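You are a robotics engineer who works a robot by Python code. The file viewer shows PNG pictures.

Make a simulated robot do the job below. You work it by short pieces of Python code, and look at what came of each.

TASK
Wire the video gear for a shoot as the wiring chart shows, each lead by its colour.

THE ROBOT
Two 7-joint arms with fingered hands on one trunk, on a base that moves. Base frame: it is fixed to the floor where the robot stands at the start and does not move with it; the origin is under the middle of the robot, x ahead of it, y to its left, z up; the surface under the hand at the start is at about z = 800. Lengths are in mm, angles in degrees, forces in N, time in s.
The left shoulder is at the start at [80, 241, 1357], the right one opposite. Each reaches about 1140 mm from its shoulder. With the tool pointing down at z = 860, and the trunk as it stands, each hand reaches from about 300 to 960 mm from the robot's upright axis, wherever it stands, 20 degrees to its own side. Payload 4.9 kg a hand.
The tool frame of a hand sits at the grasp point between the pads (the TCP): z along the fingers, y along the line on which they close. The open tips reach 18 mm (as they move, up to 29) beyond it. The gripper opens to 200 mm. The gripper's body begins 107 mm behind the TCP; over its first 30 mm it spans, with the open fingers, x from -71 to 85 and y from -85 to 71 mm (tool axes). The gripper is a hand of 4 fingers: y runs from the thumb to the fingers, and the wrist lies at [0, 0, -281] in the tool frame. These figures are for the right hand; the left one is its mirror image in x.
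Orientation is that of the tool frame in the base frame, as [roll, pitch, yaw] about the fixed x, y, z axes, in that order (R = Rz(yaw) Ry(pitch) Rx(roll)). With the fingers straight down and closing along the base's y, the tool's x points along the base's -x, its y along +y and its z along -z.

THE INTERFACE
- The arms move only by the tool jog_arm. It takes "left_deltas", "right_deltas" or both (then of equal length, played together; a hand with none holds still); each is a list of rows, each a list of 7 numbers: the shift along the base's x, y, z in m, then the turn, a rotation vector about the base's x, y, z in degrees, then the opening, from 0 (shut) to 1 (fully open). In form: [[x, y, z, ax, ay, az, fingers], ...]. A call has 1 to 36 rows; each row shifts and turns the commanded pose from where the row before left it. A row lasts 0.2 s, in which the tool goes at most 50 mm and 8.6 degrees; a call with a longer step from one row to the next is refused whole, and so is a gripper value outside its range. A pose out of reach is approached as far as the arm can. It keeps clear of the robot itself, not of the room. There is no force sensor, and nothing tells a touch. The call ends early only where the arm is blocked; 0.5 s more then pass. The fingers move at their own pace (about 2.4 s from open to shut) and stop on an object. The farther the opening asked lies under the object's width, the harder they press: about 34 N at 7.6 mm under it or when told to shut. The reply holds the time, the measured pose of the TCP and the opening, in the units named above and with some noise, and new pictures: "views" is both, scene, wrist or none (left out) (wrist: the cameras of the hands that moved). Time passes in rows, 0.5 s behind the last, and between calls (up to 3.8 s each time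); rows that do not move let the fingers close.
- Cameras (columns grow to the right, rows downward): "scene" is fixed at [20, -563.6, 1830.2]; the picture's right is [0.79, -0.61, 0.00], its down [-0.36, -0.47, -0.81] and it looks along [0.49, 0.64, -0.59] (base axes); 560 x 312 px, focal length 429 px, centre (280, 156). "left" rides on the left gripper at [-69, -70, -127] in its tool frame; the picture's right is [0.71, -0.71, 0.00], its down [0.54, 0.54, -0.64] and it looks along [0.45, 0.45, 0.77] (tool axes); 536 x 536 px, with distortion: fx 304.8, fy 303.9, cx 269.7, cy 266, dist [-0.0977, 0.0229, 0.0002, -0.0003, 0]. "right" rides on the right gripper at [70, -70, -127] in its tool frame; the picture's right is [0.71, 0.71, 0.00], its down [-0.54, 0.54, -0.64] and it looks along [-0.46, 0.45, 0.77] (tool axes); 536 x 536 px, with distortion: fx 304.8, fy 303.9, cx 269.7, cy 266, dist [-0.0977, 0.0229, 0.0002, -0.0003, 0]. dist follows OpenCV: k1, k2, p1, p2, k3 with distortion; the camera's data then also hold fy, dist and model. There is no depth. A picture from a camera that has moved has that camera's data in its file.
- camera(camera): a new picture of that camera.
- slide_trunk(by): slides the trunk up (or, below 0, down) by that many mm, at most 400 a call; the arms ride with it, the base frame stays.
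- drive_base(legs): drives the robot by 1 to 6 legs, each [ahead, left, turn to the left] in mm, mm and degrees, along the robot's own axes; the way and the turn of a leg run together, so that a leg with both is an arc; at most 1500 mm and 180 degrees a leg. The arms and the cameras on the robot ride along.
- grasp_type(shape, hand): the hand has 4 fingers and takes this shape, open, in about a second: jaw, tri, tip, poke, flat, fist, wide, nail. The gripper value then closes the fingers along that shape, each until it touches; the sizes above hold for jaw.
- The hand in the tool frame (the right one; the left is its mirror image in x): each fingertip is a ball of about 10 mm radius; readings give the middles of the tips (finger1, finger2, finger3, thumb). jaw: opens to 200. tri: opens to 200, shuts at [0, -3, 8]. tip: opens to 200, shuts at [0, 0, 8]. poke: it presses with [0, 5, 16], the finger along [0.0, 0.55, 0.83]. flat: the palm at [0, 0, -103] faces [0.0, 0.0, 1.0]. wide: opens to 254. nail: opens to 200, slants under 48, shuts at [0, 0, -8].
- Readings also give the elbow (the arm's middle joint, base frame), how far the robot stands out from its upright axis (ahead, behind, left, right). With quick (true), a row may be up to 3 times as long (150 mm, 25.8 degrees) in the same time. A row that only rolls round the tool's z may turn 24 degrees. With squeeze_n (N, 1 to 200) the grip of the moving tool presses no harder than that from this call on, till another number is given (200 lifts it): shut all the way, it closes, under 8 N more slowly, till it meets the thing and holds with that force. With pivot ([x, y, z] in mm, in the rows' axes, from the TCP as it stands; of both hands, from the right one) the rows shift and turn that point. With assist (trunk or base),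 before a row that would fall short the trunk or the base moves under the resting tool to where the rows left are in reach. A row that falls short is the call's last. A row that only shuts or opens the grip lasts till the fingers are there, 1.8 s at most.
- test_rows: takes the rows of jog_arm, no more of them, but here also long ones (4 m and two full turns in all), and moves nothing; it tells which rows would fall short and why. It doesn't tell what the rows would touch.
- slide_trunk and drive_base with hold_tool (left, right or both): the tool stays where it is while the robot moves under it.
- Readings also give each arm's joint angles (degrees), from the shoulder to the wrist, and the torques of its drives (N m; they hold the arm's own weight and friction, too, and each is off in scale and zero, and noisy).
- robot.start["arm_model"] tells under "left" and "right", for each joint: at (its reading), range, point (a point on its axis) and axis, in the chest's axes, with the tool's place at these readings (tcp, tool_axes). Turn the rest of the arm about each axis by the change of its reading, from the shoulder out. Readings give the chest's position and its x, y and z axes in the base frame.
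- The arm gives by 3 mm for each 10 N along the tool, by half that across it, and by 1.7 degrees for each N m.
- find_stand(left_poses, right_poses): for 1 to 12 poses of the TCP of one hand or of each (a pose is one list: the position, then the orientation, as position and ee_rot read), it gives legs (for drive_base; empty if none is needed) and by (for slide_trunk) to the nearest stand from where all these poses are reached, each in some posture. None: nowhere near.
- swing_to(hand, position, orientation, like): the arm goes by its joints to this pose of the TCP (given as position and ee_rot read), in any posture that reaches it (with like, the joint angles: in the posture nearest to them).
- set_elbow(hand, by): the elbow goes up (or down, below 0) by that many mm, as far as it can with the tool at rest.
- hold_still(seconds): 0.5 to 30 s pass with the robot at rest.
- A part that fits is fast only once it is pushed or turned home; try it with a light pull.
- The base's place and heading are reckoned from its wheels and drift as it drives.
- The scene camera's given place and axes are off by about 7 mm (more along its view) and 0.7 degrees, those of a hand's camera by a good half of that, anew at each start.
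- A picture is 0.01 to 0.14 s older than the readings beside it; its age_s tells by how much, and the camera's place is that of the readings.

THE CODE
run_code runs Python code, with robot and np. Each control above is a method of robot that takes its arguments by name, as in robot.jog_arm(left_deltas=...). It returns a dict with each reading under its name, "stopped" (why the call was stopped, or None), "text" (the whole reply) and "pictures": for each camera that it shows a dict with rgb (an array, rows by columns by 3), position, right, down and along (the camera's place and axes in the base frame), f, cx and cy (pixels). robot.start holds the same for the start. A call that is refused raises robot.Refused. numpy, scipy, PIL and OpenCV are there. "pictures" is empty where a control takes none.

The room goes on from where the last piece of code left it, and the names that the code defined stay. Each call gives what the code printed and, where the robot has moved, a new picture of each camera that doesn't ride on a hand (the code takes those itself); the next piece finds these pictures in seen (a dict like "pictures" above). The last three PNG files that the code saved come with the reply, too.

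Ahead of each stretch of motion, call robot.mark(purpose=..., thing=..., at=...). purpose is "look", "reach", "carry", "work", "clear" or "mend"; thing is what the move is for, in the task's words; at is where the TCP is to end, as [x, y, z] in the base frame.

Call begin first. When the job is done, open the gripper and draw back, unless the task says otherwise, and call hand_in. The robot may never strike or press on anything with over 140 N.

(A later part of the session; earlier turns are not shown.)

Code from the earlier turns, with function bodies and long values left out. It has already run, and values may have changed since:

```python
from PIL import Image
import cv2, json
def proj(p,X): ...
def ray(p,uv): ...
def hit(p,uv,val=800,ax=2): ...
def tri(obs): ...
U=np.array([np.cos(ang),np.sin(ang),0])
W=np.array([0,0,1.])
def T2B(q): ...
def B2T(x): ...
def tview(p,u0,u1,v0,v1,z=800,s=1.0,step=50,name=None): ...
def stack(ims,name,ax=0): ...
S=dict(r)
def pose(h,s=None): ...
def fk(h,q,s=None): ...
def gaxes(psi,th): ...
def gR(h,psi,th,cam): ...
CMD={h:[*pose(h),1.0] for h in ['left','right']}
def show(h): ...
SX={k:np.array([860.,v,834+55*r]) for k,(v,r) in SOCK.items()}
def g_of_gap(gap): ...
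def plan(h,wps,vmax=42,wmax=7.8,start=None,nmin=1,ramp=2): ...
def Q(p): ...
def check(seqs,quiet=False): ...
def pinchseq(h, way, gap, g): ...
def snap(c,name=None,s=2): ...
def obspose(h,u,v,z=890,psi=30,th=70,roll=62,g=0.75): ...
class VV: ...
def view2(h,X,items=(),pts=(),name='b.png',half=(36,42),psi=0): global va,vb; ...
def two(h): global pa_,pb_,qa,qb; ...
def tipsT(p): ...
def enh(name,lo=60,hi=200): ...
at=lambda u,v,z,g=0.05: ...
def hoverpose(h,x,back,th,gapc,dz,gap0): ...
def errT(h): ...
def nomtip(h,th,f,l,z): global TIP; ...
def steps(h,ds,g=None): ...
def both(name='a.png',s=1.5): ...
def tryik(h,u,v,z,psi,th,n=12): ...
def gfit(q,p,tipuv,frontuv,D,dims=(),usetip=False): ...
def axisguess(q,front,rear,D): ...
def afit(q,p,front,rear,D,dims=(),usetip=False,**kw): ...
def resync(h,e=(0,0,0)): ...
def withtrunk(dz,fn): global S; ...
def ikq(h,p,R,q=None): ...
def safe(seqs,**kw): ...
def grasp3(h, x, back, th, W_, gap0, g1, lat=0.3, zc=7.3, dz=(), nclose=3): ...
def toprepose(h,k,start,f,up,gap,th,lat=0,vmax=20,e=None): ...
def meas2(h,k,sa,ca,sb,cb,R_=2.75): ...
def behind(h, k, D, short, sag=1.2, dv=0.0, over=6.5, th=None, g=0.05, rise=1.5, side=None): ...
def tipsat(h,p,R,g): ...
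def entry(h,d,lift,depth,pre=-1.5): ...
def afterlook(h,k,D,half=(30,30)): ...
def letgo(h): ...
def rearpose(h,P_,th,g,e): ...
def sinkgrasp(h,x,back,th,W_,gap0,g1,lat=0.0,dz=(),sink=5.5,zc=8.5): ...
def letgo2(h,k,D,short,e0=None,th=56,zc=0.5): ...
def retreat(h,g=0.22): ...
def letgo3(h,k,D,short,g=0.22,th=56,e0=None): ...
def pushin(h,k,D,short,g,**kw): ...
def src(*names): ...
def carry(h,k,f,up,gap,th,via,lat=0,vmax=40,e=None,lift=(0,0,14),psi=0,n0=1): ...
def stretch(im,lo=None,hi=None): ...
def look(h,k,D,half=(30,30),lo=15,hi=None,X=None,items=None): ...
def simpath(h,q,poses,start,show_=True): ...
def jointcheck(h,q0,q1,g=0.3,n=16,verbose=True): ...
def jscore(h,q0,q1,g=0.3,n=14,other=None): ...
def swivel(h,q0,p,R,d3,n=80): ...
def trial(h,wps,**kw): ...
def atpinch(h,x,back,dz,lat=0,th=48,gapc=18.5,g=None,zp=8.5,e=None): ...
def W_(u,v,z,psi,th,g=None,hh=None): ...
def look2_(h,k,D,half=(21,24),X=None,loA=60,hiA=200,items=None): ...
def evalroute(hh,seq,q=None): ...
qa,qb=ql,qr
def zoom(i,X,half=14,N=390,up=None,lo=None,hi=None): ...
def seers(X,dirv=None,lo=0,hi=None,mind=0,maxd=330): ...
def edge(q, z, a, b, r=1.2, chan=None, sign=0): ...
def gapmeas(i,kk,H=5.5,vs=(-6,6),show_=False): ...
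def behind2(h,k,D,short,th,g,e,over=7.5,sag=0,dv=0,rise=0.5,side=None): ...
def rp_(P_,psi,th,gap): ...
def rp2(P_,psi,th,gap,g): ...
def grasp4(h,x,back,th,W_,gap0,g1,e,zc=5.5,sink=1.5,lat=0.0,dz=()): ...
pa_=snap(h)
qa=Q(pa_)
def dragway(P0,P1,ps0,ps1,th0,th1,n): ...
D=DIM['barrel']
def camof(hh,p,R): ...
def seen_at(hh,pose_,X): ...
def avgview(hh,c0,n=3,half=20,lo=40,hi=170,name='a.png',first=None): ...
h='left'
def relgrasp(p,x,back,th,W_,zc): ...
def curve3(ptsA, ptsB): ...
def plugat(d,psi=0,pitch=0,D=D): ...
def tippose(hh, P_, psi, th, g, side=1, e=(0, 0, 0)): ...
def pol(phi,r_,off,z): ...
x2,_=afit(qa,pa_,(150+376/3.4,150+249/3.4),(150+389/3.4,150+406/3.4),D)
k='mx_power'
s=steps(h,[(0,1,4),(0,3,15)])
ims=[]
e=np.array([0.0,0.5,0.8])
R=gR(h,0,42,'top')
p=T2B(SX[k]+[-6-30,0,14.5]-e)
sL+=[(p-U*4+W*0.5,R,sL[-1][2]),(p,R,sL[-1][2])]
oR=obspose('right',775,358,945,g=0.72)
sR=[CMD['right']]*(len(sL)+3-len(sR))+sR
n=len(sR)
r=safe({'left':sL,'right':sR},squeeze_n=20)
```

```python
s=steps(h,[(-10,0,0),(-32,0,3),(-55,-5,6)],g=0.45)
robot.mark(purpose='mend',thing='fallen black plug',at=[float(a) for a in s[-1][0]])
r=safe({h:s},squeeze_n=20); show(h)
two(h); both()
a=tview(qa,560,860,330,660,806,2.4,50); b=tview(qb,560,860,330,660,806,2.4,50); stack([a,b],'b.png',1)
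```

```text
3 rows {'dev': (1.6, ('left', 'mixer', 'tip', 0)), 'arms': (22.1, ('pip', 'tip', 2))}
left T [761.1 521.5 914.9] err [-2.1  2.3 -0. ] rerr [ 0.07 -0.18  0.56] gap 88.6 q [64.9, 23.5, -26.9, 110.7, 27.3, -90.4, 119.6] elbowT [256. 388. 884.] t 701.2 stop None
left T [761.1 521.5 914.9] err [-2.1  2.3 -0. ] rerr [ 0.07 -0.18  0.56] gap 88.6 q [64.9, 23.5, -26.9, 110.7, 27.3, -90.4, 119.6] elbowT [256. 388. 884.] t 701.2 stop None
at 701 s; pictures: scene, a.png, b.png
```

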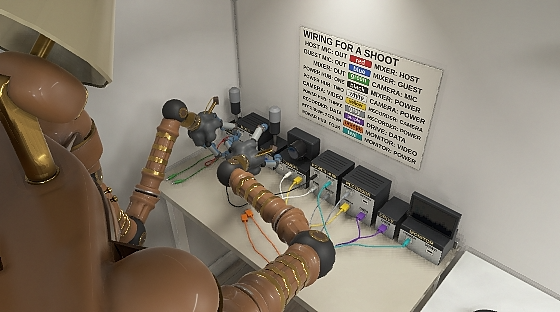

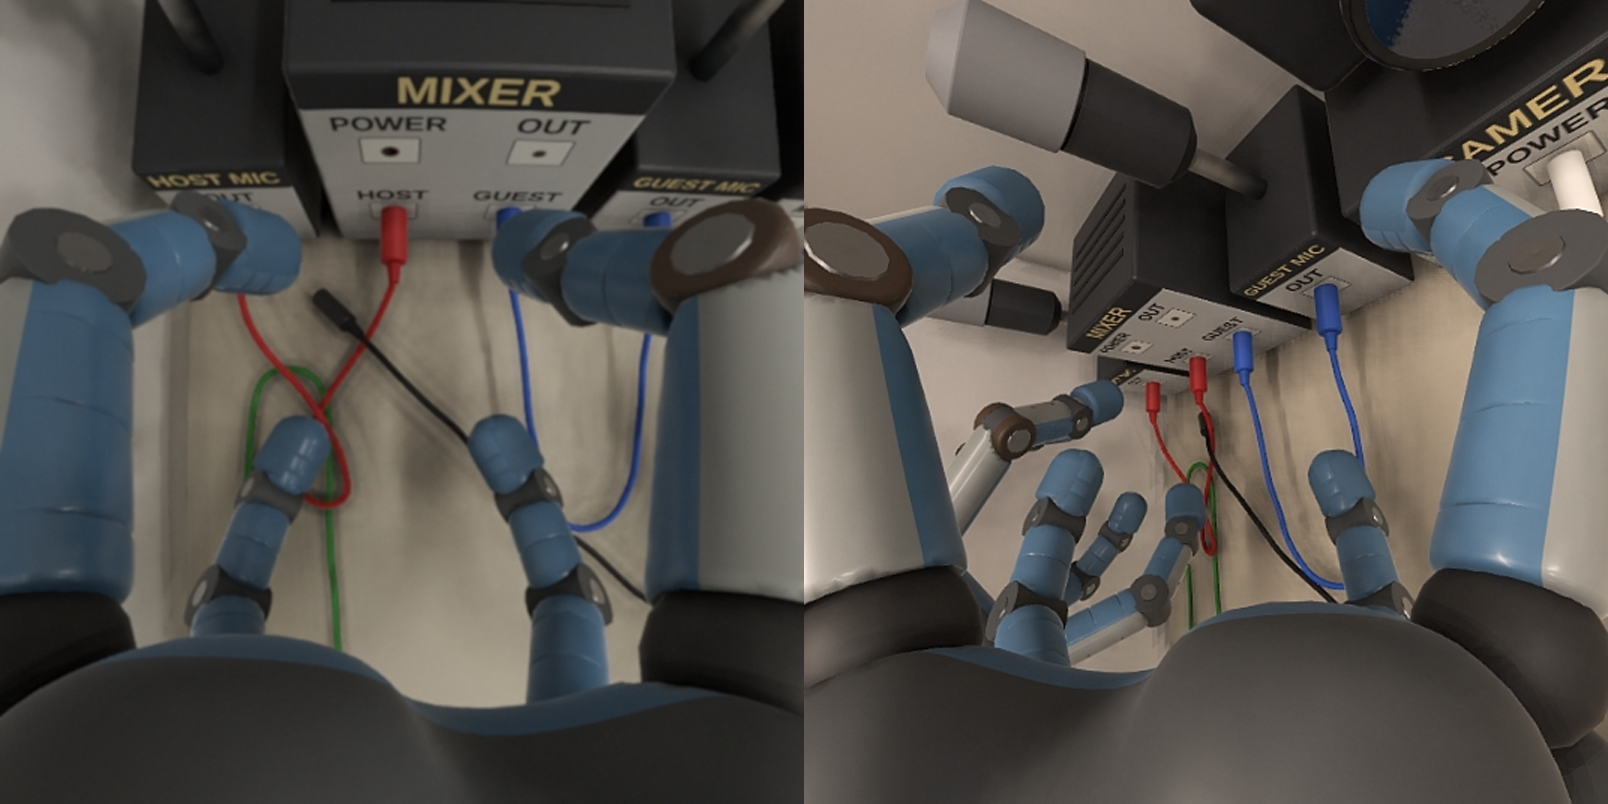

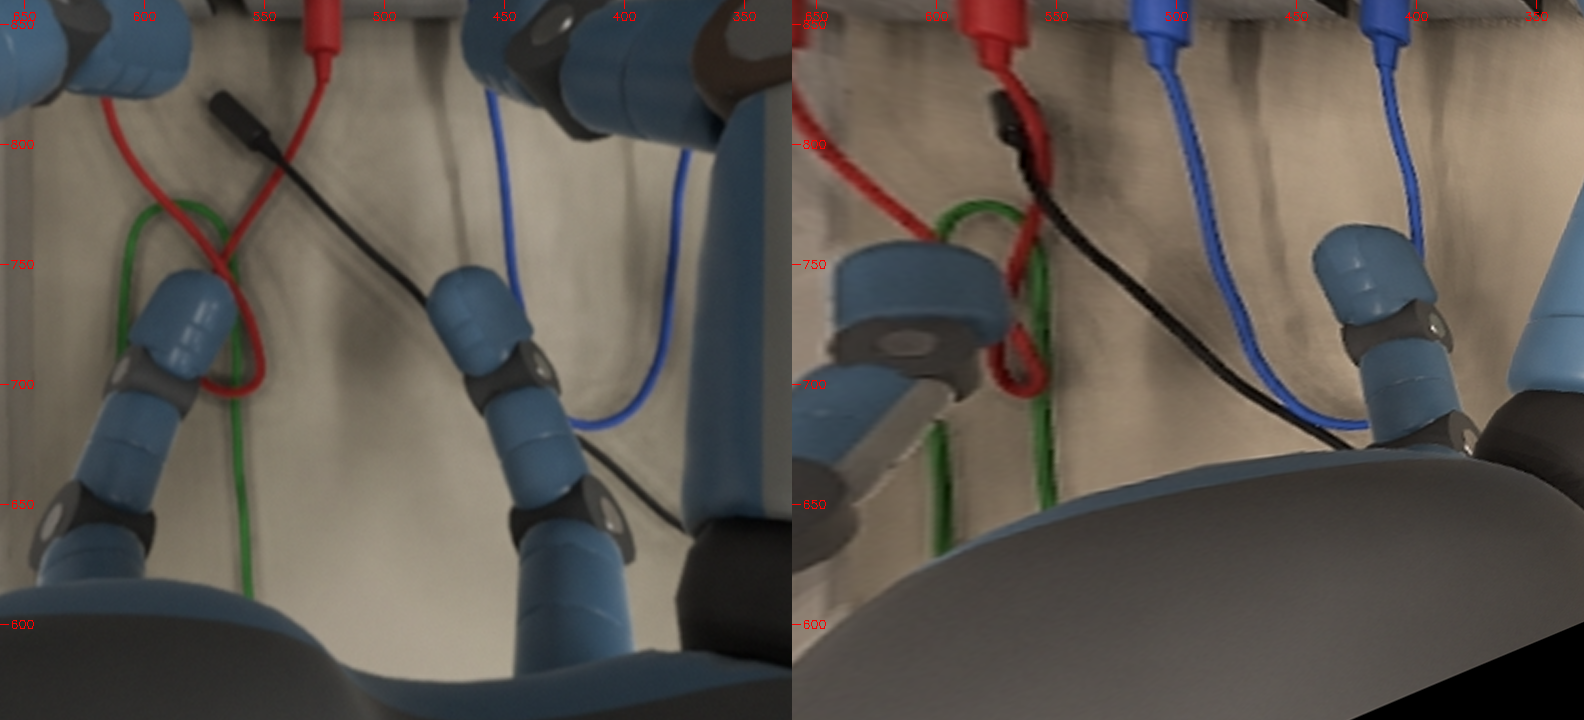

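```python
def curveAB(ptsA,ptsB,s=1.5,qA=None,qB=None):
    qA=qA or qa; qB=qB or qb; out=[]
    B_=np.array([((b[0]-804)/s,b[1]/s) for b in ptsB])
    for a in ptsA:
        ra=ray(qA,np.array(a)/s); best=None
        for t in np.arange(120,420,0.3):
            X=qA['position']+ra/np.linalg.norm(ra)*t; uv=proj(qB,X)
            for i in range(len(B_)-1):
                dd=B_[i+1]-B_[i]; s_=np.clip((uv-B_[i])@dd/(dd@dd),0,1); e_=np.linalg.norm(B_[i]+s_*dd-uv)
                if best is None or e_<best[0]: best=(e_,X,s_)
        out.append(B2T(best[1])); print(a,out[-1].round(1),round(best[0],2))
    return np.array(out)
cv_=curveAB([(320,296),(347,322),(360,337),(395,373),(430,406),(468,442),(585,543),(640,595)],[(1200,415),(1203,432),(1209,450),(1228,487),(1260,522),(1295,567),(1333,603),(1400,665)])
sc=snap('scene'); qs_=Q(sc)
Image.fromarray(cv2.resize(sc['rgb'][140:240,160:290],None,fx=8,fy=8,interpolation=cv2.INTER_CUBIC)).save('a.png')
print([B2T(hit(qs_,p_,803)).round() for p_ in[(228,195),(231,203),(240,206),(247,203)]])
```

```text
(320, 296) [816.8 567.8 809.4] 0.05
(347, 322) [799.8 550.8 818.2] 0.01
(360, 337) [790.9 543.2 820.9] 0.09
(395, 373) [770.7 523.8 825.9] 0.03
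(430, 406) [753.1 505.2 829.7] 0.0
(468, 442) [734.2 485.  827.8] 0.03
(585, 543) [678.2 418.9 821.2] 0.04
(640, 595) [644.6 381.8 812.2] 4.14
[array([642., 366., 803.]), array([619., 326., 803.]), array([630., 290., 803.]), array([658., 282., 803.])]
at 701 s; pictures: a.png
```

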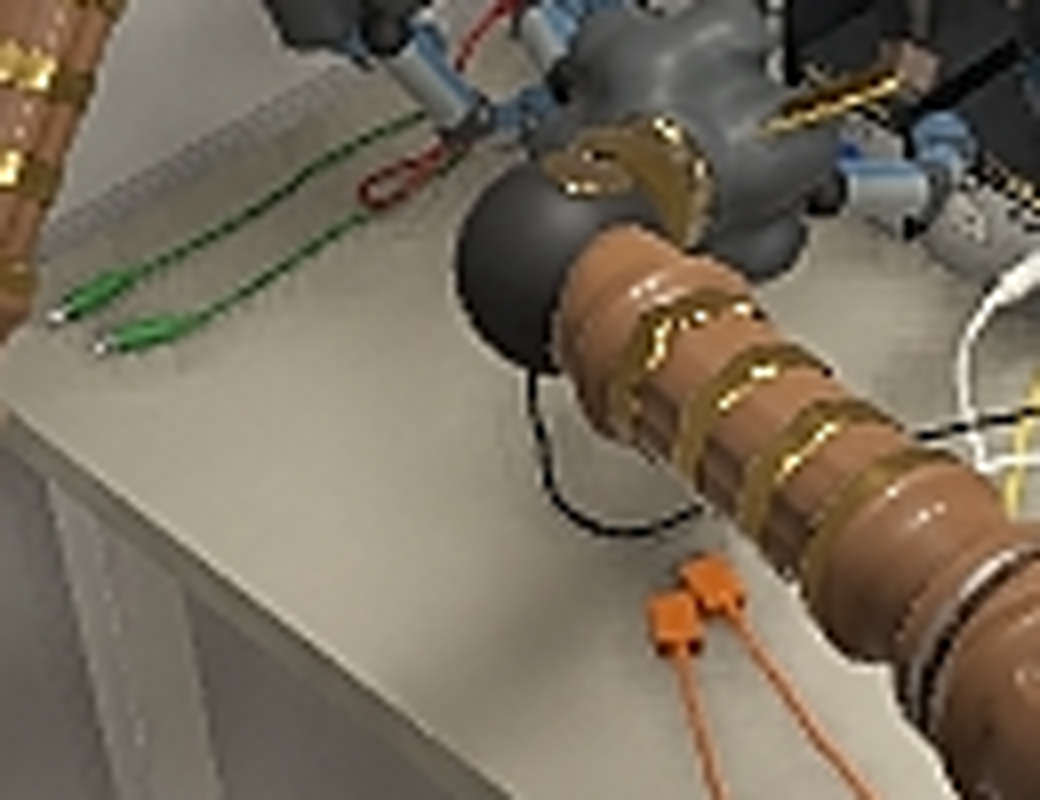

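```python
Pc=np.array([750,502,826.5]); e=np.array([-0.5,0.5,0.8]); psi=36
g0=g_of_gap(20)
sL=plan(h,[pinchseq(h,[(Pc-e+[-2,0,45],psi-8,42)],20,g0)[0],pinchseq(h,[(Pc-e+[0,0,16],psi,42)],20,g0)[0]],vmax=22,wmax=7)
sL+=pinchseq(h,[(Pc-e+[0,0,5],psi,42),(Pc-e,psi,42)],8,g0)
oR=obspose('right',745,215,985,g=0.72)
sR=plan('right',[oR],vmax=36)
sL=[CMD['left']]*1+sL
r=evalroute(h,sL); print(r[:3],r[3][-1].round())
robot.mark(purpose='mend',thing='cord of the fallen black plug',at=[float(a) for a in sL[-1][0]])
r=safe({'left':sL,'right':sR},squeeze_n=10); show('left')
two(h); both(); print(tipsT(pa_).round(1))
```

```text
(np.float64(0.3), -19, 16) [ 55.  15. -31. 110.  -8. -84. 156.]
10 rows {}
left T [752.6 503.7 842.2] err [-2.  -0.7  1.2] rerr [-0.14  0.16  0.1 ] gap 35.4 q [55.5, 14.8, -30.3, 111.3, -7.5, -84.7, 155.6] elbowT [239. 313. 858.] t 703.7 stop None
right T [746.7 214.2 984.6] err [ 1.7 -0.8 -0.4] rerr [-0.08 -0.18 -0.07] gap 143.5 q [6.9, 63.4, -92.2, 100.7, -1.0, -57.5, -89.9] elbowT [ 432. -328. 1082.] t 703.7 stop None
left T [752.6 503.7 842.2] err [-2.  -0.7  1.2] rerr [-0.14  0.16  0.1 ] gap 35.4 q [55.5, 14.8, -30.3, 111.3, -7.5, -84.7, 155.6] elbowT [239. 313. 858.] t 703.7 stop None
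[[757.3 531.  849.3]
 [733.8 514.2 822.3]
 [757.8 482.7 822.1]
 [780.9 499.8 848.4]]
at 704 s; pictures: scene, a.png
```

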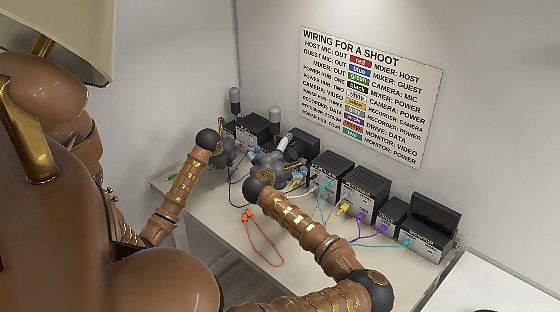

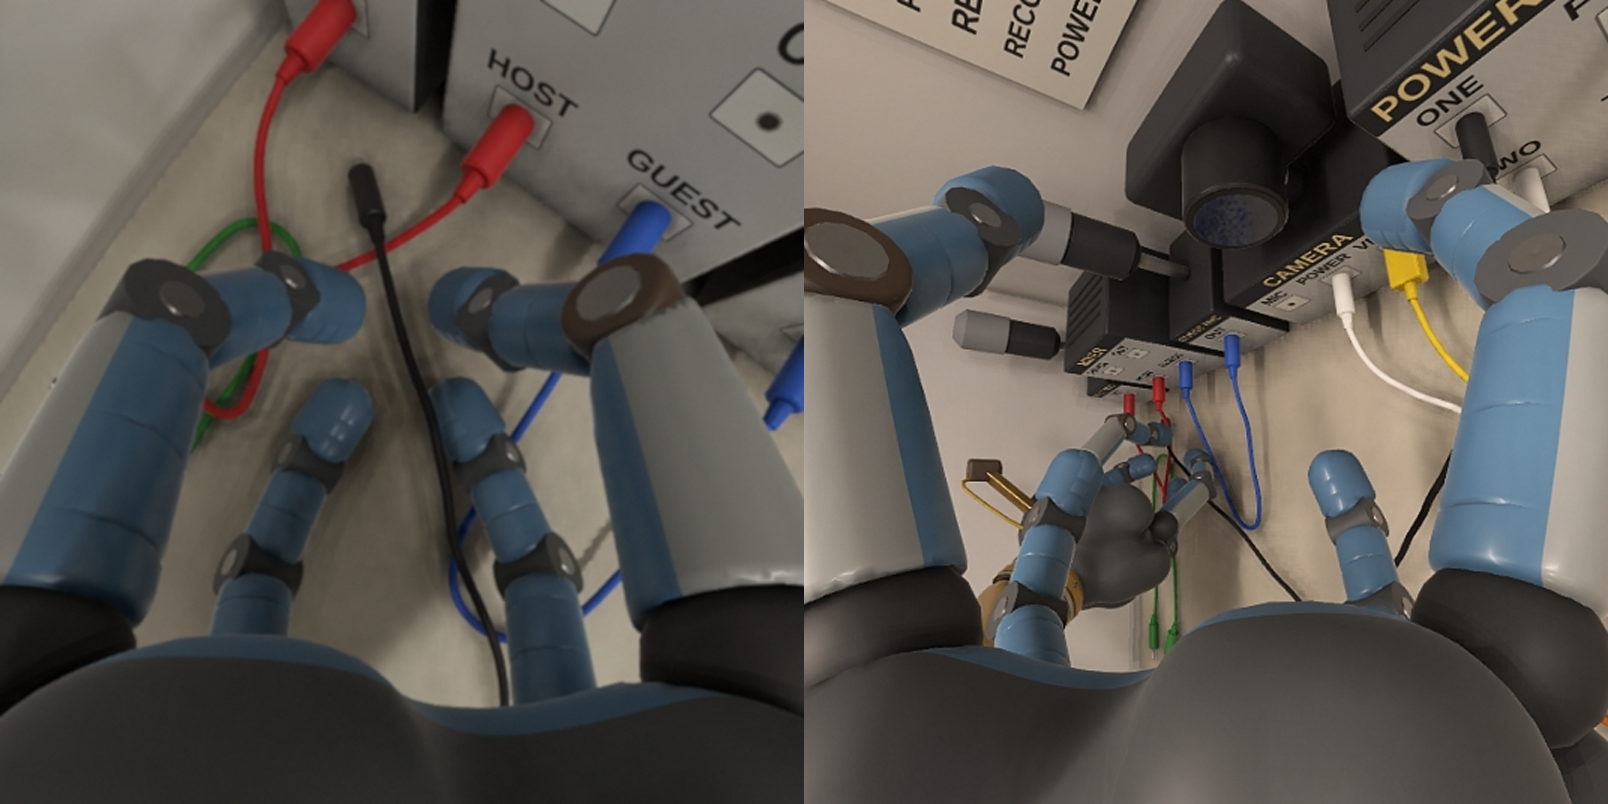

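```python
f_,l_,_,_=gaxes(psi,0); dl=B2T(-l_*4)
s=steps(h,[dl+[0,0,1],dl+[0,0,1.5],dl+[0,0,1.6]],g=0.01)
r=safe({h:s},squeeze_n=10); show(h); print(S['left_fingertips'])
s=steps(h,[(-6,-3,7),(-20,-9,12),(-38,-15,13),(-54,-20,9)])
r=safe({h:s},squeeze_n=10); show(h)
two(h); both()
```

```text
3 rows {}
left T [755.3 501.8 843.3] err [-1.6  0.5  0.7] rerr [-0.14  0.16  0.1 ] gap 6.9 q [55.0, 15.1, -30.3, 111.1, -7.6, -84.9, 156.1] elbowT [243. 314. 860.] t 704.8 stop None
left T [755.3 501.8 843.3] err [-1.6  0.5  0.7] rerr [-0.14  0.16  0.1 ] gap 6.9 q [55.0, 15.1, -30.3, 111.1, -7.6, -84.9, 156.1] elbowT [243. 314. 860.] t 704.8 stop None
[[-16.7, -0.3, 7.8], [-0.6, 15.6, 9.2], [15.1, -0.1, 9.2], [-0.6, -13.4, 9.5]]
4 rows {}
left T [700.4 481.8 851.2] err [-2.5  0.6 -0.4] rerr [-0.14  0.16  0.1 ] gap 0.0 q [56.0, 8.3, -29.4, 120.5, -9.4, -87.8, 152.5] elbowT [206. 283. 843.] t 706.3 stop None
left T [700.4 481.8 851.2] err [-2.5  0.6 -0.4] rerr [-0.14  0.16  0.1 ] gap 0.0 q [56.0, 8.3, -29.4, 120.5, -9.4, -87.8, 152.5] elbowT [206. 283. 843.] t 706.3 stop None
at 707 s; pictures: scene, a.png
```

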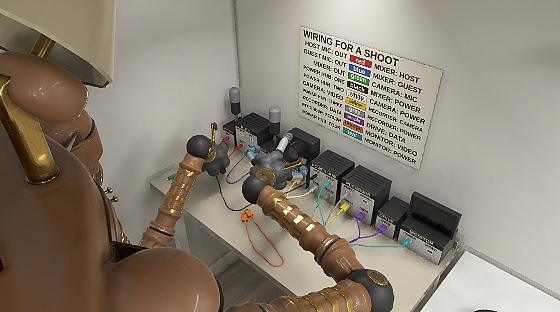

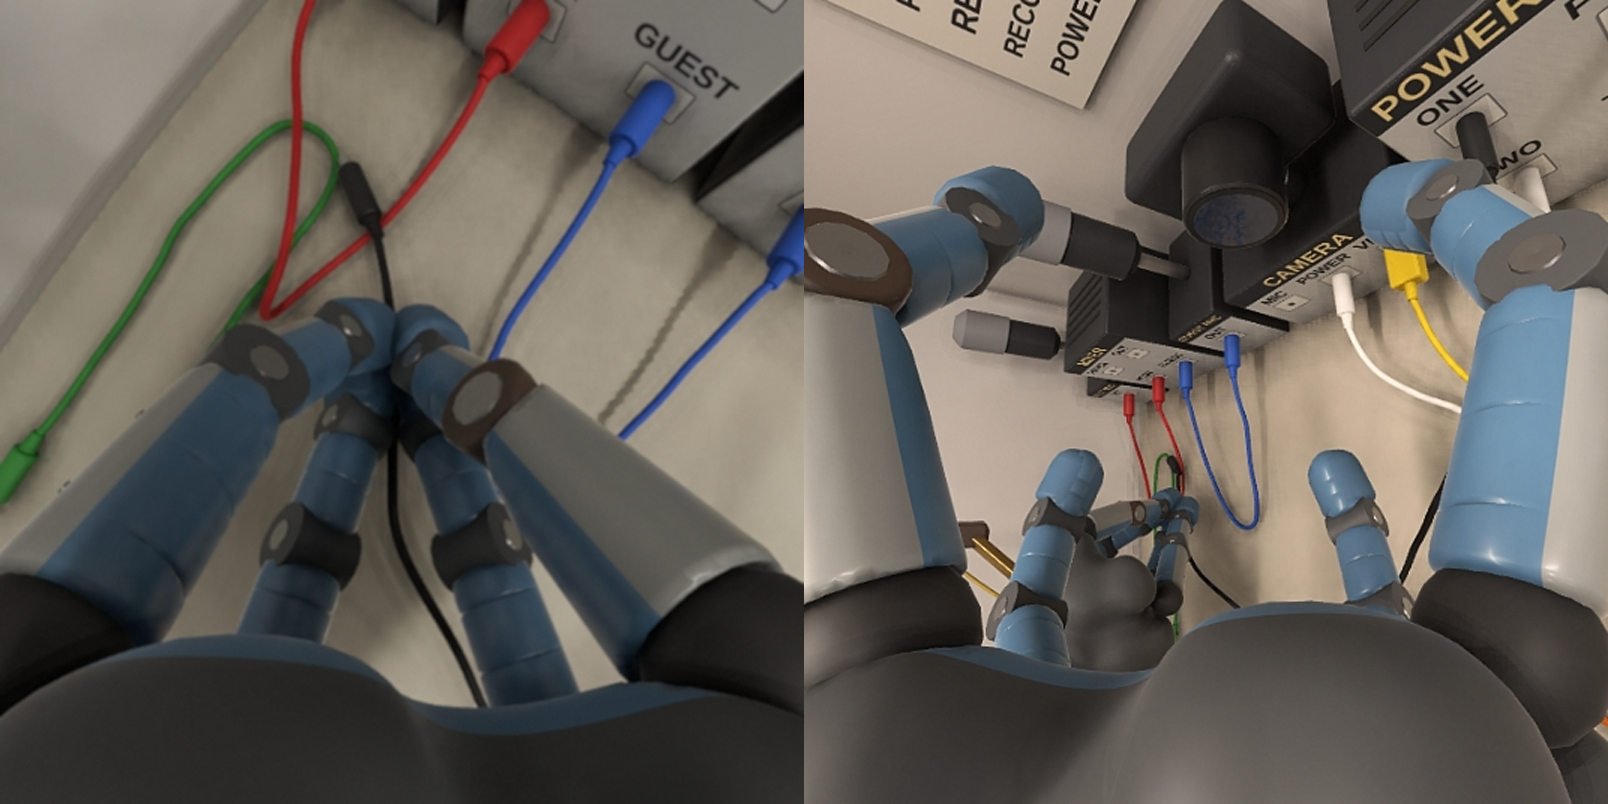

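```python
s=steps(h,[(0,0,14),(-2,-1,32),(-8,-4,44),(-26,-13,48),(-42,-22,44)])
r=safe({h:s},squeeze_n=10); show(h)
two(h); both()
```

```text
5 rows {}
left T [659.3 460.4 896.1] err [-1.7  1.2  0.5] rerr [-0.14  0.16  0.1 ] gap 0.0 q [54.8, 6.5, -28.5, 130.1, -10.5, -95.7, 150.7] elbowT [194. 269. 842.] t 710.1 stop None
left T [659.3 460.4 896.1] err [-1.7  1.2  0.5] rerr [-0.14  0.16  0.1 ] gap 0.0 q [54.8, 6.5, -28.5, 130.1, -10.5, -95.7, 150.7] elbowT [194. 269. 842.] t 710.1 stop None
at 710 s; pictures: scene, a.png
```

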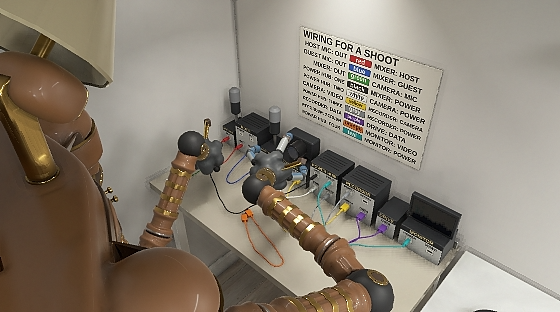

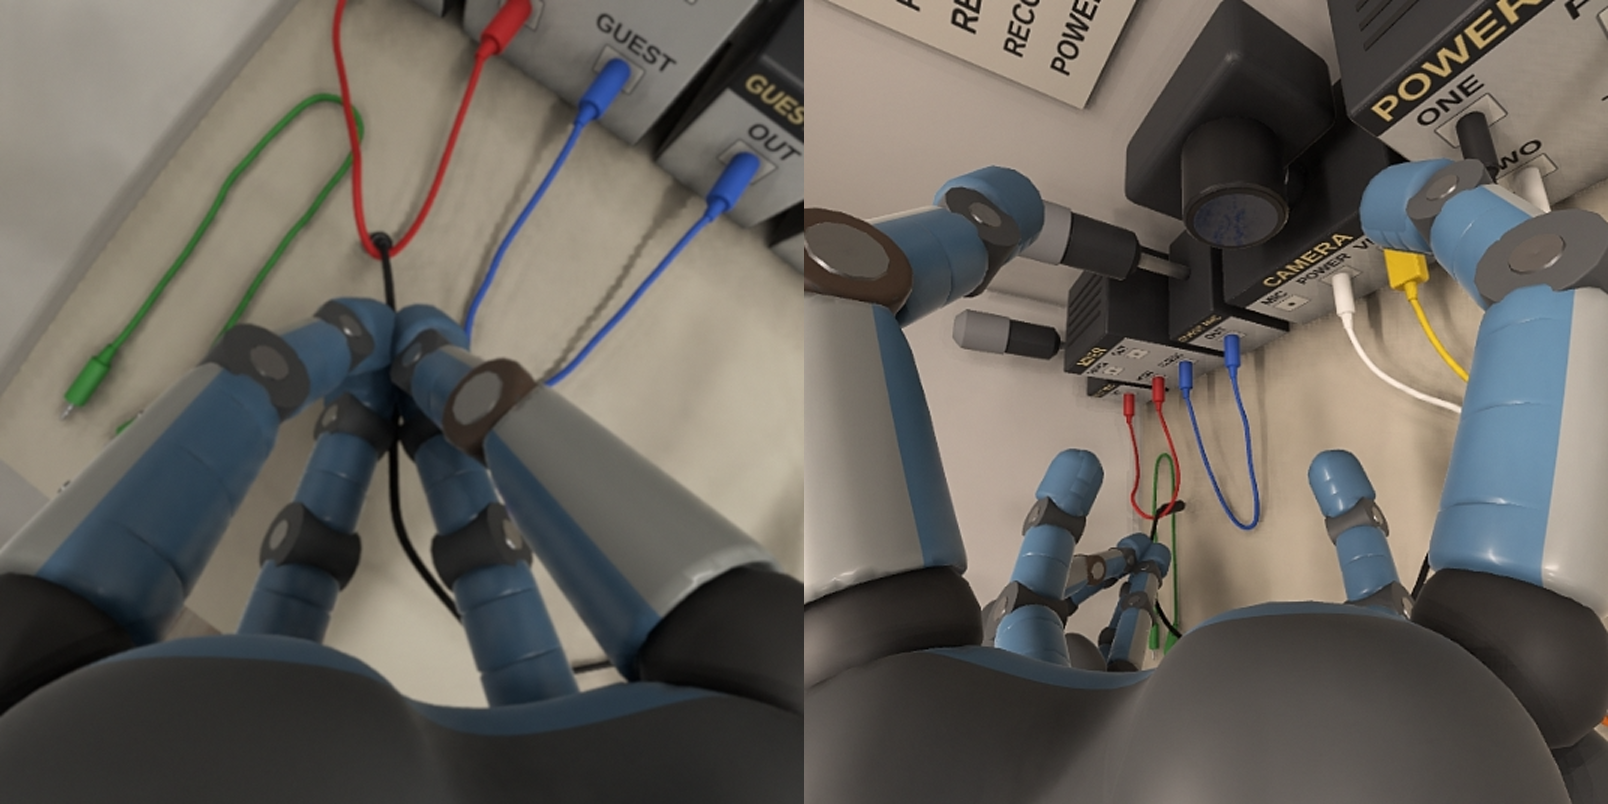

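```python
s=steps(h,[(8,5,4),(14,9,22),(16,10,45),(14,9,62)])
r=safe({h:s},squeeze_n=10); show(h)
two(h); both()
```

```text
4 rows {}
left T [674.1 468.6 958.1] err [-0.8  0.4  0.5] rerr [-0.14  0.16  0.1 ] gap 0.0 q [55.4, 15.7, -30.1, 130.9, -7.2, -105.1, 153.1] elbowT [242. 322. 865.] t 713.7 stop None
left T [674.1 468.6 958.1] err [-0.8  0.4  0.5] rerr [-0.14  0.16  0.1 ] gap 0.0 q [55.4, 15.7, -30.1, 130.9, -7.2, -105.1, 153.1] elbowT [242. 322. 865.] t 713.7 stop None
at 714 s; pictures: scene, a.png
```

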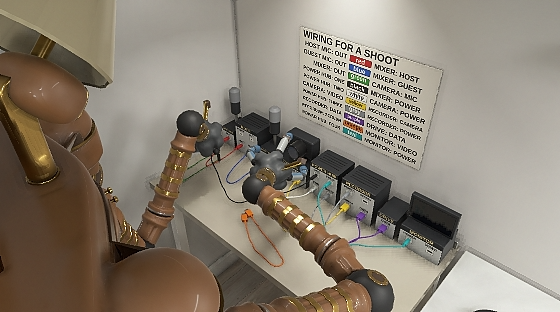

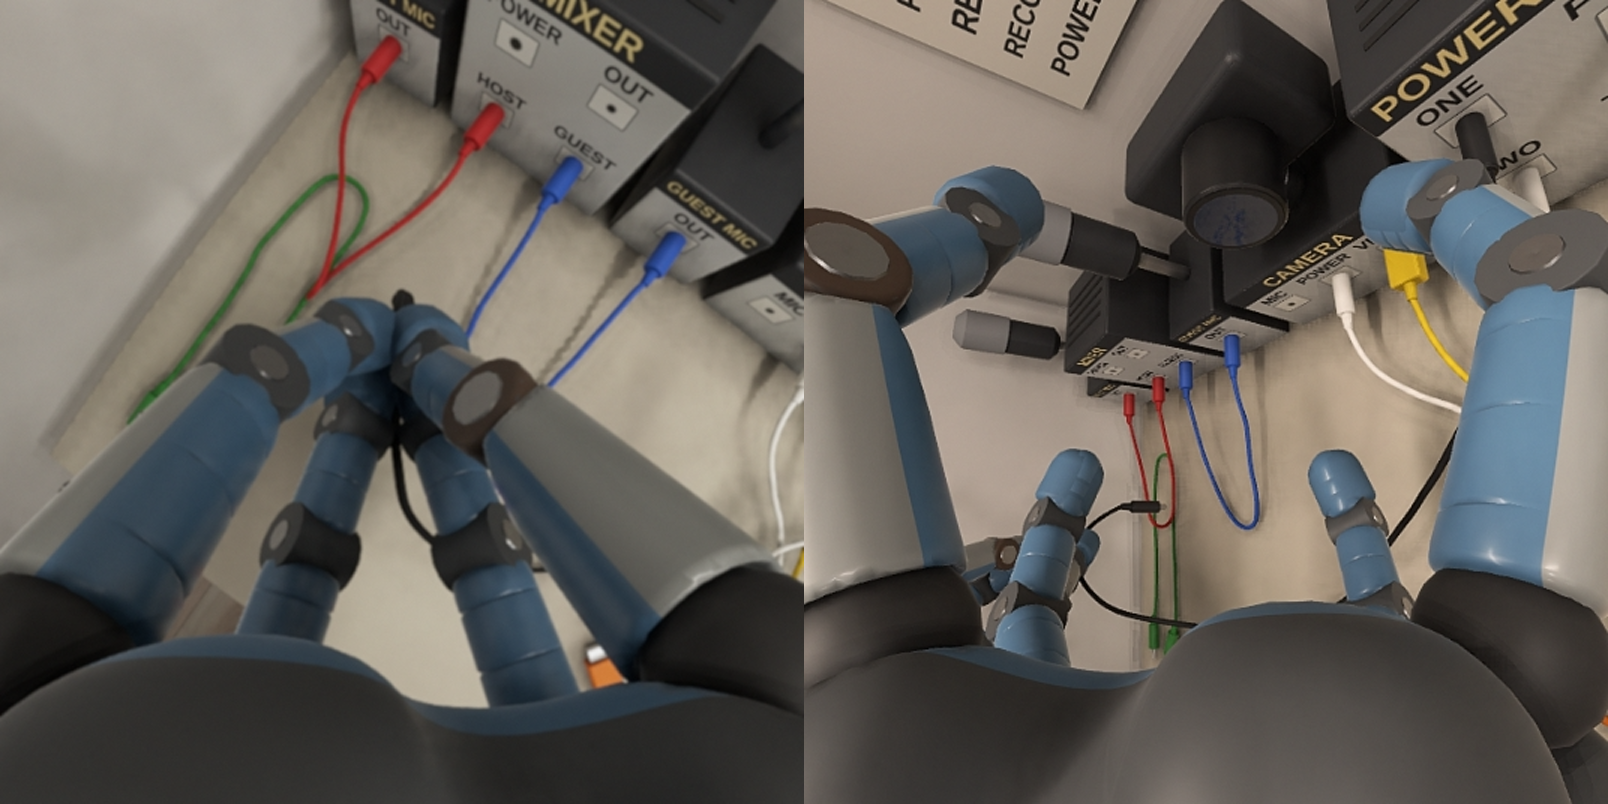

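```python
Xt,e_=tri([(qa,np.array([402,298])/1.5),(qb,np.array([1167-804,507])/1.5)]); Xt=B2T(Xt); print(Xt.round(1),e_)
Xl,e_=tri([(qa,np.array([402,298])/1.5),(qb,np.array([1122-804,507])/1.5)]); print(B2T(Xl).round(1),e_)
tcp=B2T(pose(h)[0]); off=Xt-tcp; print(off)
```

```text
[714.8 499.5 844.4] [array([-3. ,  5.4]), array([-0.9, -3.5])]
[709.8 492.4 895.2] [array([-0.1,  0.2]), array([-0. , -0.1])]
[  40.68238536   30.88324599 -113.69876114]
at 714 s; pictures: none, as the robot has not moved
```

```python
s=plan(h,[W_(669,456,915,33,42),W_(660,452,896,30,42),W_(640,446,868,27,42),W_(622,441,845,25,42),W_(610,438,828,24,42)],vmax=20)
r=safe({h:s},squeeze_n=10); show(h)
two(h); both()
```

```text
9 rows {'table': (6.3, ('left', 'tip', 8))}
left T [607.  441.6 828.7] err [-3.   3.6  0.7] rerr [-0.    0.17  0.3 ] gap 0.0 q [60.1, -8.4, -24.3, 133.1, -1.3, -83.5, 131.4] elbowT [113. 190. 834.] t 718.6 stop None
left T [607.  441.6 828.7] err [-3.   3.6  0.7] rerr [-0.    0.17  0.3 ] gap 0.0 q [60.1, -8.4, -24.3, 133.1, -1.3, -83.5, 131.4] elbowT [113. 190. 834.] t 718.6 stop None
at 719 s; pictures: scene, a.png
```

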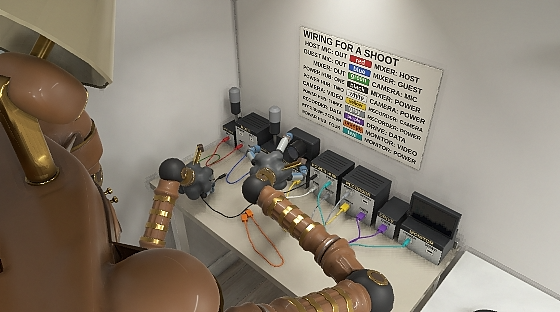

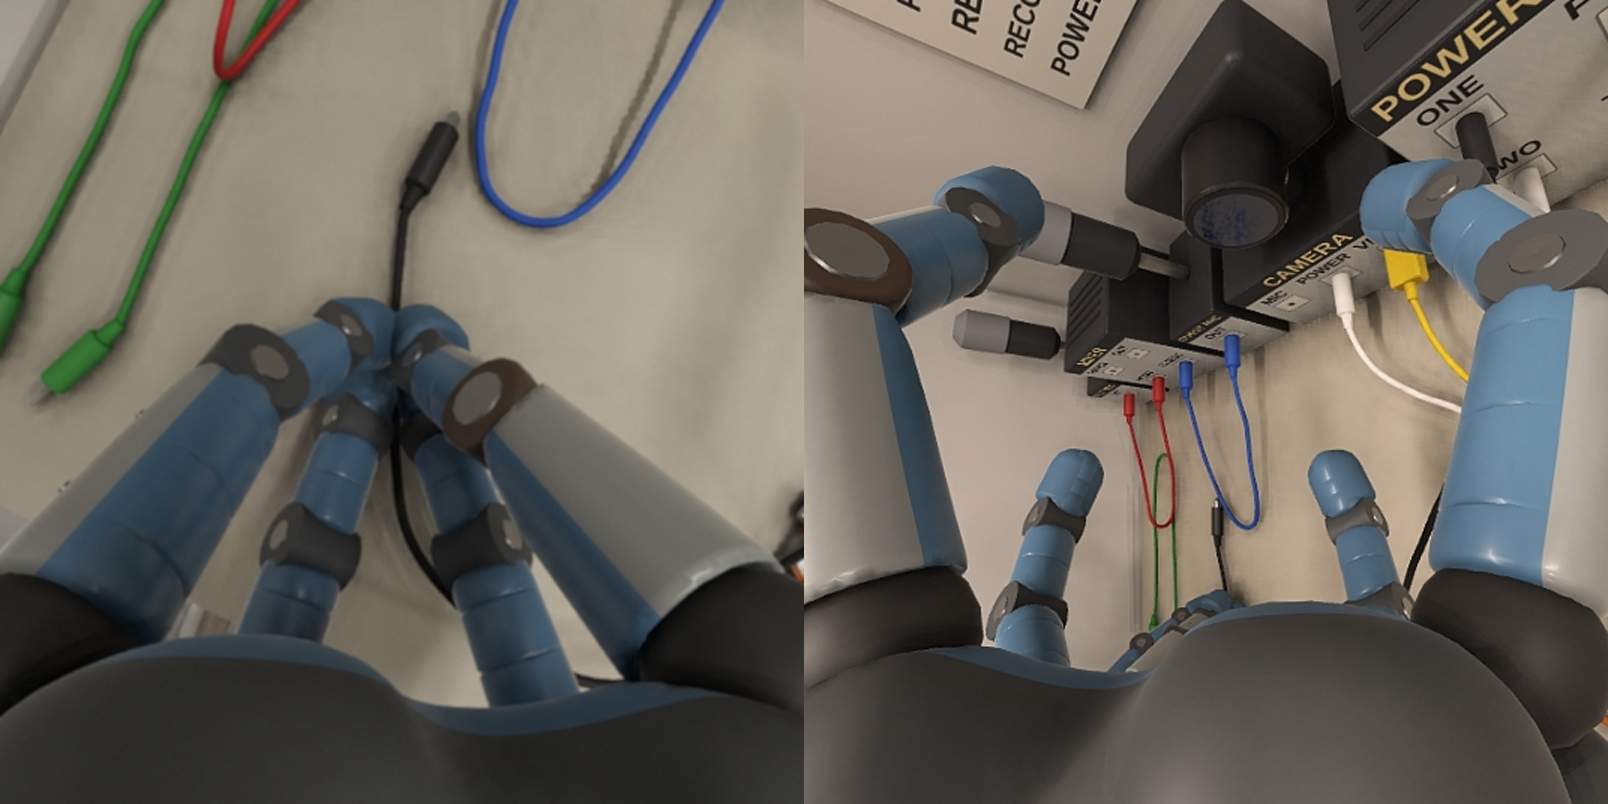

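```python
x,_=afit(qa,pa_,(447/1.5,128/1.5),(418/1.5,186/1.5),D)
s=steps(h,[(-8,4,-0.5),(-20,10,-1),(-30,15,-1.5)])
c=s[-1]; s+=[(c[0]+W*0.5,c[1],0.2),(c[0]+W*4,c[1],0.25),(c[0]+W*16+U*4,c[1],0.3)]
xg=np.r_[x[0]-28,x[1]+8,806.4,3,0,0]
hv=hoverpose(h,xg,23,42,11.7,26,30)
s+=plan(h,[hv],start=s[-1],vmax=24)
r=safe({h:s},squeeze_n=10); show(h)
two(h); both()
```

```text
[708.5 465.5 806.4  -2.6   0.    0. ] {} 0.39
11 rows {'table': (-3.7, ('left', 'tip', 3))}
left T [663.7 472.5 850.5] err [-0.2 -0.1 -1.2] rerr [0.11 0.23 0.25] gap 51.4 q [64.2, 4.7, -21.5, 124.1, 20.7, -90.1, 113.1] elbowT [176. 275. 837.] t 724.3 stop None
left T [663.7 472.5 850.5] err [-0.2 -0.1 -1.2] rerr [0.11 0.23 0.25] gap 51.4 q [64.2, 4.7, -21.5, 124.1, 20.7, -90.1, 113.1] elbowT [176. 275. 837.] t 724.3 stop None
at 724 s; pictures: scene, a.png
```

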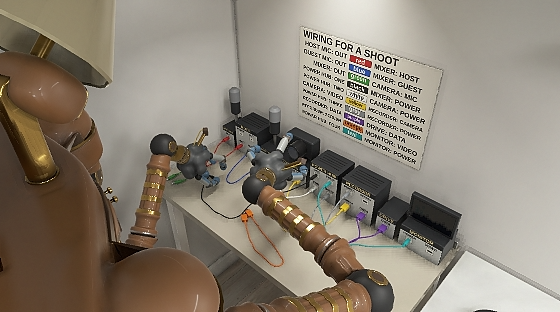

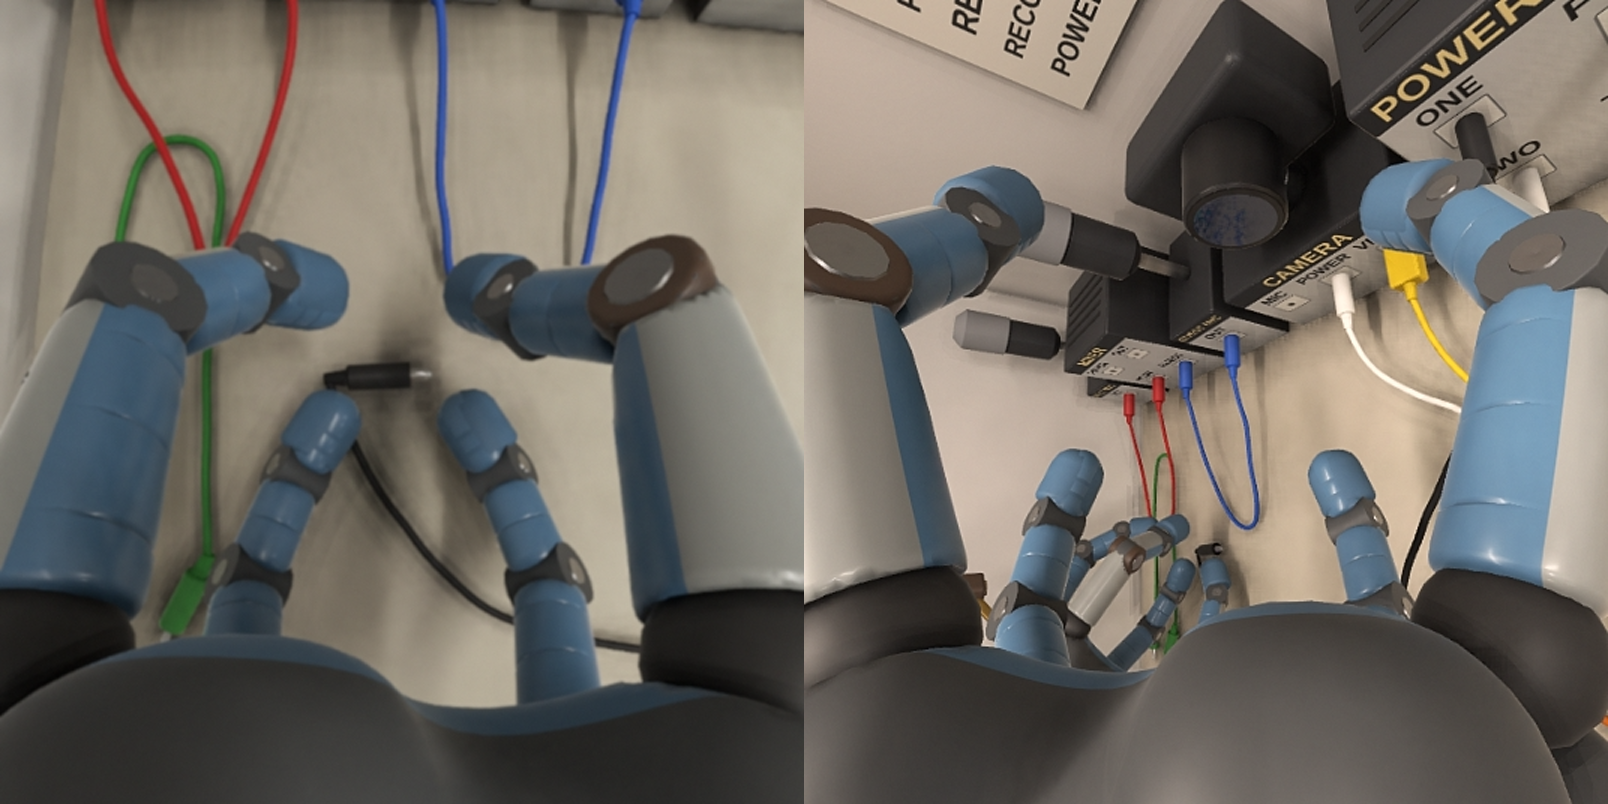

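```python
x,_=afit(qa,pa_,(411/1.5,376/1.5),(347/1.5,377/1.5),D)
C=(x[:3]-37.8*B2T(gaxes(x[3],0)[0]))[:2]; print(C)
ph0=x[3]; e=np.array([-0.3,0.3,0.3]); gg=0.02; ps=0; th=48
s=[tippose(h,pol(ph0,30,-21,32),ps,45,0.15,e=e),tippose(h,pol(ph0,30,-21,22),ps,th,gg,e=e),tippose(h,pol(ph0,30,-20,15),ps,th,gg,e=e),tippose(h,pol(ph0,30,-19,11),ps,th,gg,e=e),tippose(h,pol(ph0,30,-17,10.5),ps,th,gg,e=e)]
for phi,r_ in[(ph0+10,30),(ph0+26,31),(ph0+42,32),(ph0+58,33),(ph0+74,34),(ph0+90,34),(ph0+100,34)]:
    s.append(tippose(h,pol(phi,r_,-13.5,10.5),ps,th,gg,e=e))
s.append(tippose(h,pol(ph0+100,33,-18,17),ps,th,gg,e=e))
xg=np.r_[pol(ph0+90,42,0,5.8),0,0,0]
hv=hoverpose(h,xg,23,42,11.7,26,30)
s+=[(s[-1][0]*0.6+hv[0]*0.4+W*10,gR(h,0,45,'top'),0.15),hv,hv]
robot.mark(purpose='mend',thing='black plug, turned on the table for the grip',at=[float(a) for a in hv[0]])
r=safe({h:s},squeeze_n=5); show(h)
two(h); both()
```

```text
[668.6 467.7 806.4 -84.1   0.    0. ] {} 0.33
[664.66327894 505.3342577 ]
16 rows {'table': (0.2, ('left', 'tip', 4))}
left T [688.1 509.3 853.7] err [-1.7 -0.4  2. ] rerr [0.01 0.08 0.36] gap 50.7 q [66.8, 10.5, -22.3, 117.4, 25.5, -89.4, 110.1] elbowT [198. 313. 850.] t 728.0 stop None
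left T [688.1 509.3 853.7] err [-1.7 -0.4  2. ] rerr [0.01 0.08 0.36] gap 50.7 q [66.8, 10.5, -22.3, 117.4, 25.5, -89.4, 110.1] elbowT [198. 313. 850.] t 728.0 stop None
at 728 s; pictures: scene, a.png
```

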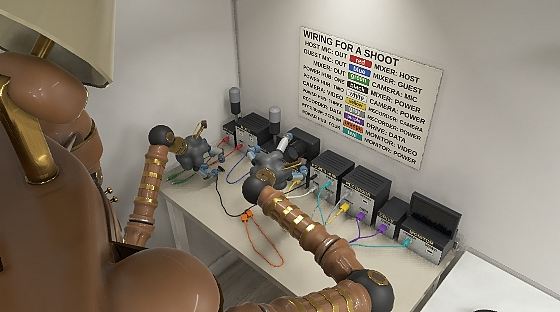

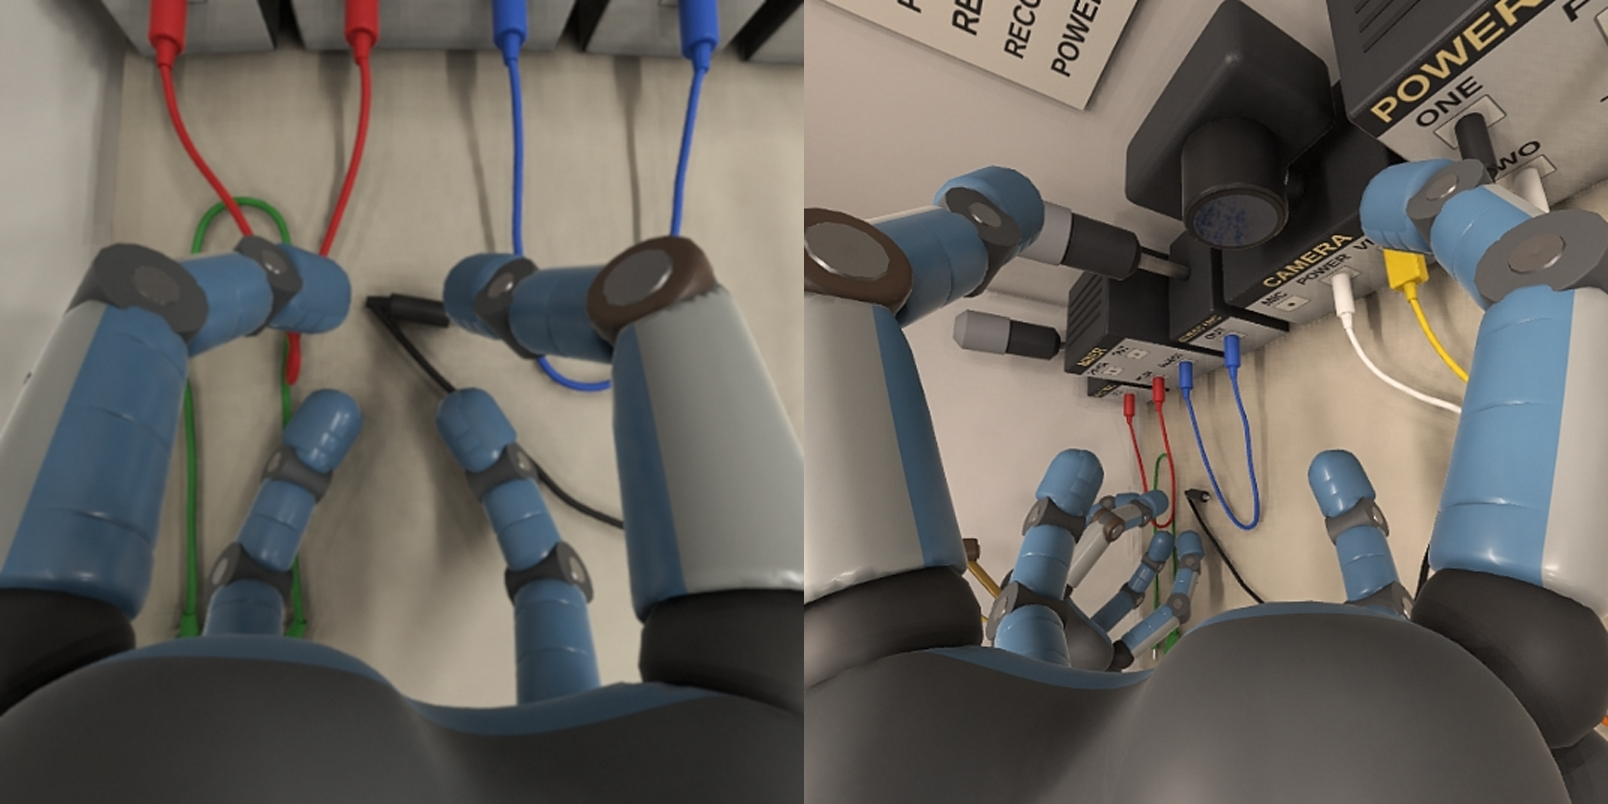

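```python
x,_=afit(qa,pa_,(449/1.5,317/1.5),(391/1.5,304/1.5),D)
C=(x[:3]-37.8*B2T(gaxes(x[3],0)[0]))[:2]; print(C, B2T(hit(qa,np.array([368,301])/1.5,806.4)))
for th in(12,18,24):
    Pp=lambda ph,z:pol(ph,23,0,z)
    hv=pinchseq(h,[(Pp(x[3],36),x[3],th)],3.5,0.17)[0]
    s=plan(h,[W_(712,505,880,-40,(42+th)/2),hv],vmax=30)
    n1=len(s)
    s+=pinchseq(h,[(Pp(ph,12),ph,th+(42-th)*np.clip((ph+50)/70,0,1)) for ph in np.linspace(x[3],20,18)],3.5,0.055)
    r=evalroute(h,s); b=check({h:s},quiet=True); print(th,r[:3],b['wall'],b['dev'],b['arms'])
    for i in(n1-1,n1+5,n1+11,-1): print('  ',r[3][i].round(),B2T(fk(h,r[3][i])[2][3]).round())
```

```text
[719.8 486.3 806.4 -98.8   0.    0. ] {} 0.18
[725.61702504 523.68386589] [725.97087588 522.66505333 806.4       ]
12 (np.float64(0.2), 104, 0) (29.0, ('left', 'wrist', 7)) (41.9, ('left', 'mixer', 'pip', 22)) (104.4, ('cam', 'tip', 14))
   [  65.   47.  -46.   81.   47. -115.   37.] [339. 492. 995.]
   [  63.   41.  -40.   83.   40. -110.   67.] [329. 466. 966.]
   [  64.   31.  -31.   93.   33. -100.  100.] [290. 424. 917.]
   [ 61.  15. -27. 108.   8. -79. 134.] [226. 329. 858.]
18 (np.float64(0.2), 120, 0) (13.8, ('left', 'wrist', 8)) (46.5, ('left', 'mixer', 'pip', 22)) (120.1, ('cam', 'tip', 14))
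   [  65.   48.  -45.   76.   53. -115.   35.] [ 343.  497. 1002.]
   [  65.   41.  -39.   82.   45. -108.   65.] [321. 470. 963.]
   [ 65.  30. -31.  94.  35. -97.  99.] [278. 421. 910.]
   [ 62.  15. -29. 108.   8. -79. 134.] [225. 331. 858.]
24 (np.float64(0.0), 137, 1) (-5.0, ('left', 'wrist', 9)) (51.4, ('left', 'mixer', 'pip', 21)) (136.9, ('cam', 'tip', 13))
   [  65.   49.  -44.   71.   58. -114.   34.] [ 348.  503. 1012.]
   [  67.   40.  -39.   80.   50. -106.   64.] [312. 475. 961.]
   [ 68.  28. -32.  95.  37. -94.  98.] [265. 419. 904.]
   [ 64.  15. -31. 108.   9. -79. 135.] [223. 334. 858.]
at 728 s; pictures: none, as the robot has not moved
```

```python
th=14; e=np.array([-0.8,0.3,1.0])
hv=pinchseq(h,[(pol(x[3],23,0,30)-e,x[3],th)],3.5,0.15)[0]
s=plan(h,[W_(708,503,868,-35,26,0.15),hv],vmax=30)
robot.mark(purpose='mend',thing='black plug, turned on the table for the grip',at=[float(a) for a in hv[0]])
r=safe({h:s},squeeze_n=8); show(h)
two(h); both(); print(tipsT(pa_).round(1))
```

```text
15 rows {}
left T [718.9 490.5 839.6] err [-2.5 -0.8 -0.6] rerr [-0.02  0.11  0.46] gap 29.1 q [73.6, 54.2, -63.5, 80.8, 63.1, -106.1, 43.0] elbowT [ 319.  543. 1032.] t 732.2 stop None
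left T [718.9 490.5 839.6] err [-2.5 -0.8 -0.6] rerr [-0.02  0.11  0.46] gap 29.1 q [73.6, 54.2, -63.5, 80.8, 63.1, -106.1, 43.0] elbowT [ 319.  543. 1032.] t 732.2 stop None
[[733.6 469.5 836.6]
 [737.6 502.6 827.6]
 [703.  508.1 827.8]
 [699.3 473.9 835.9]]
at 732 s; pictures: scene, a.png
```

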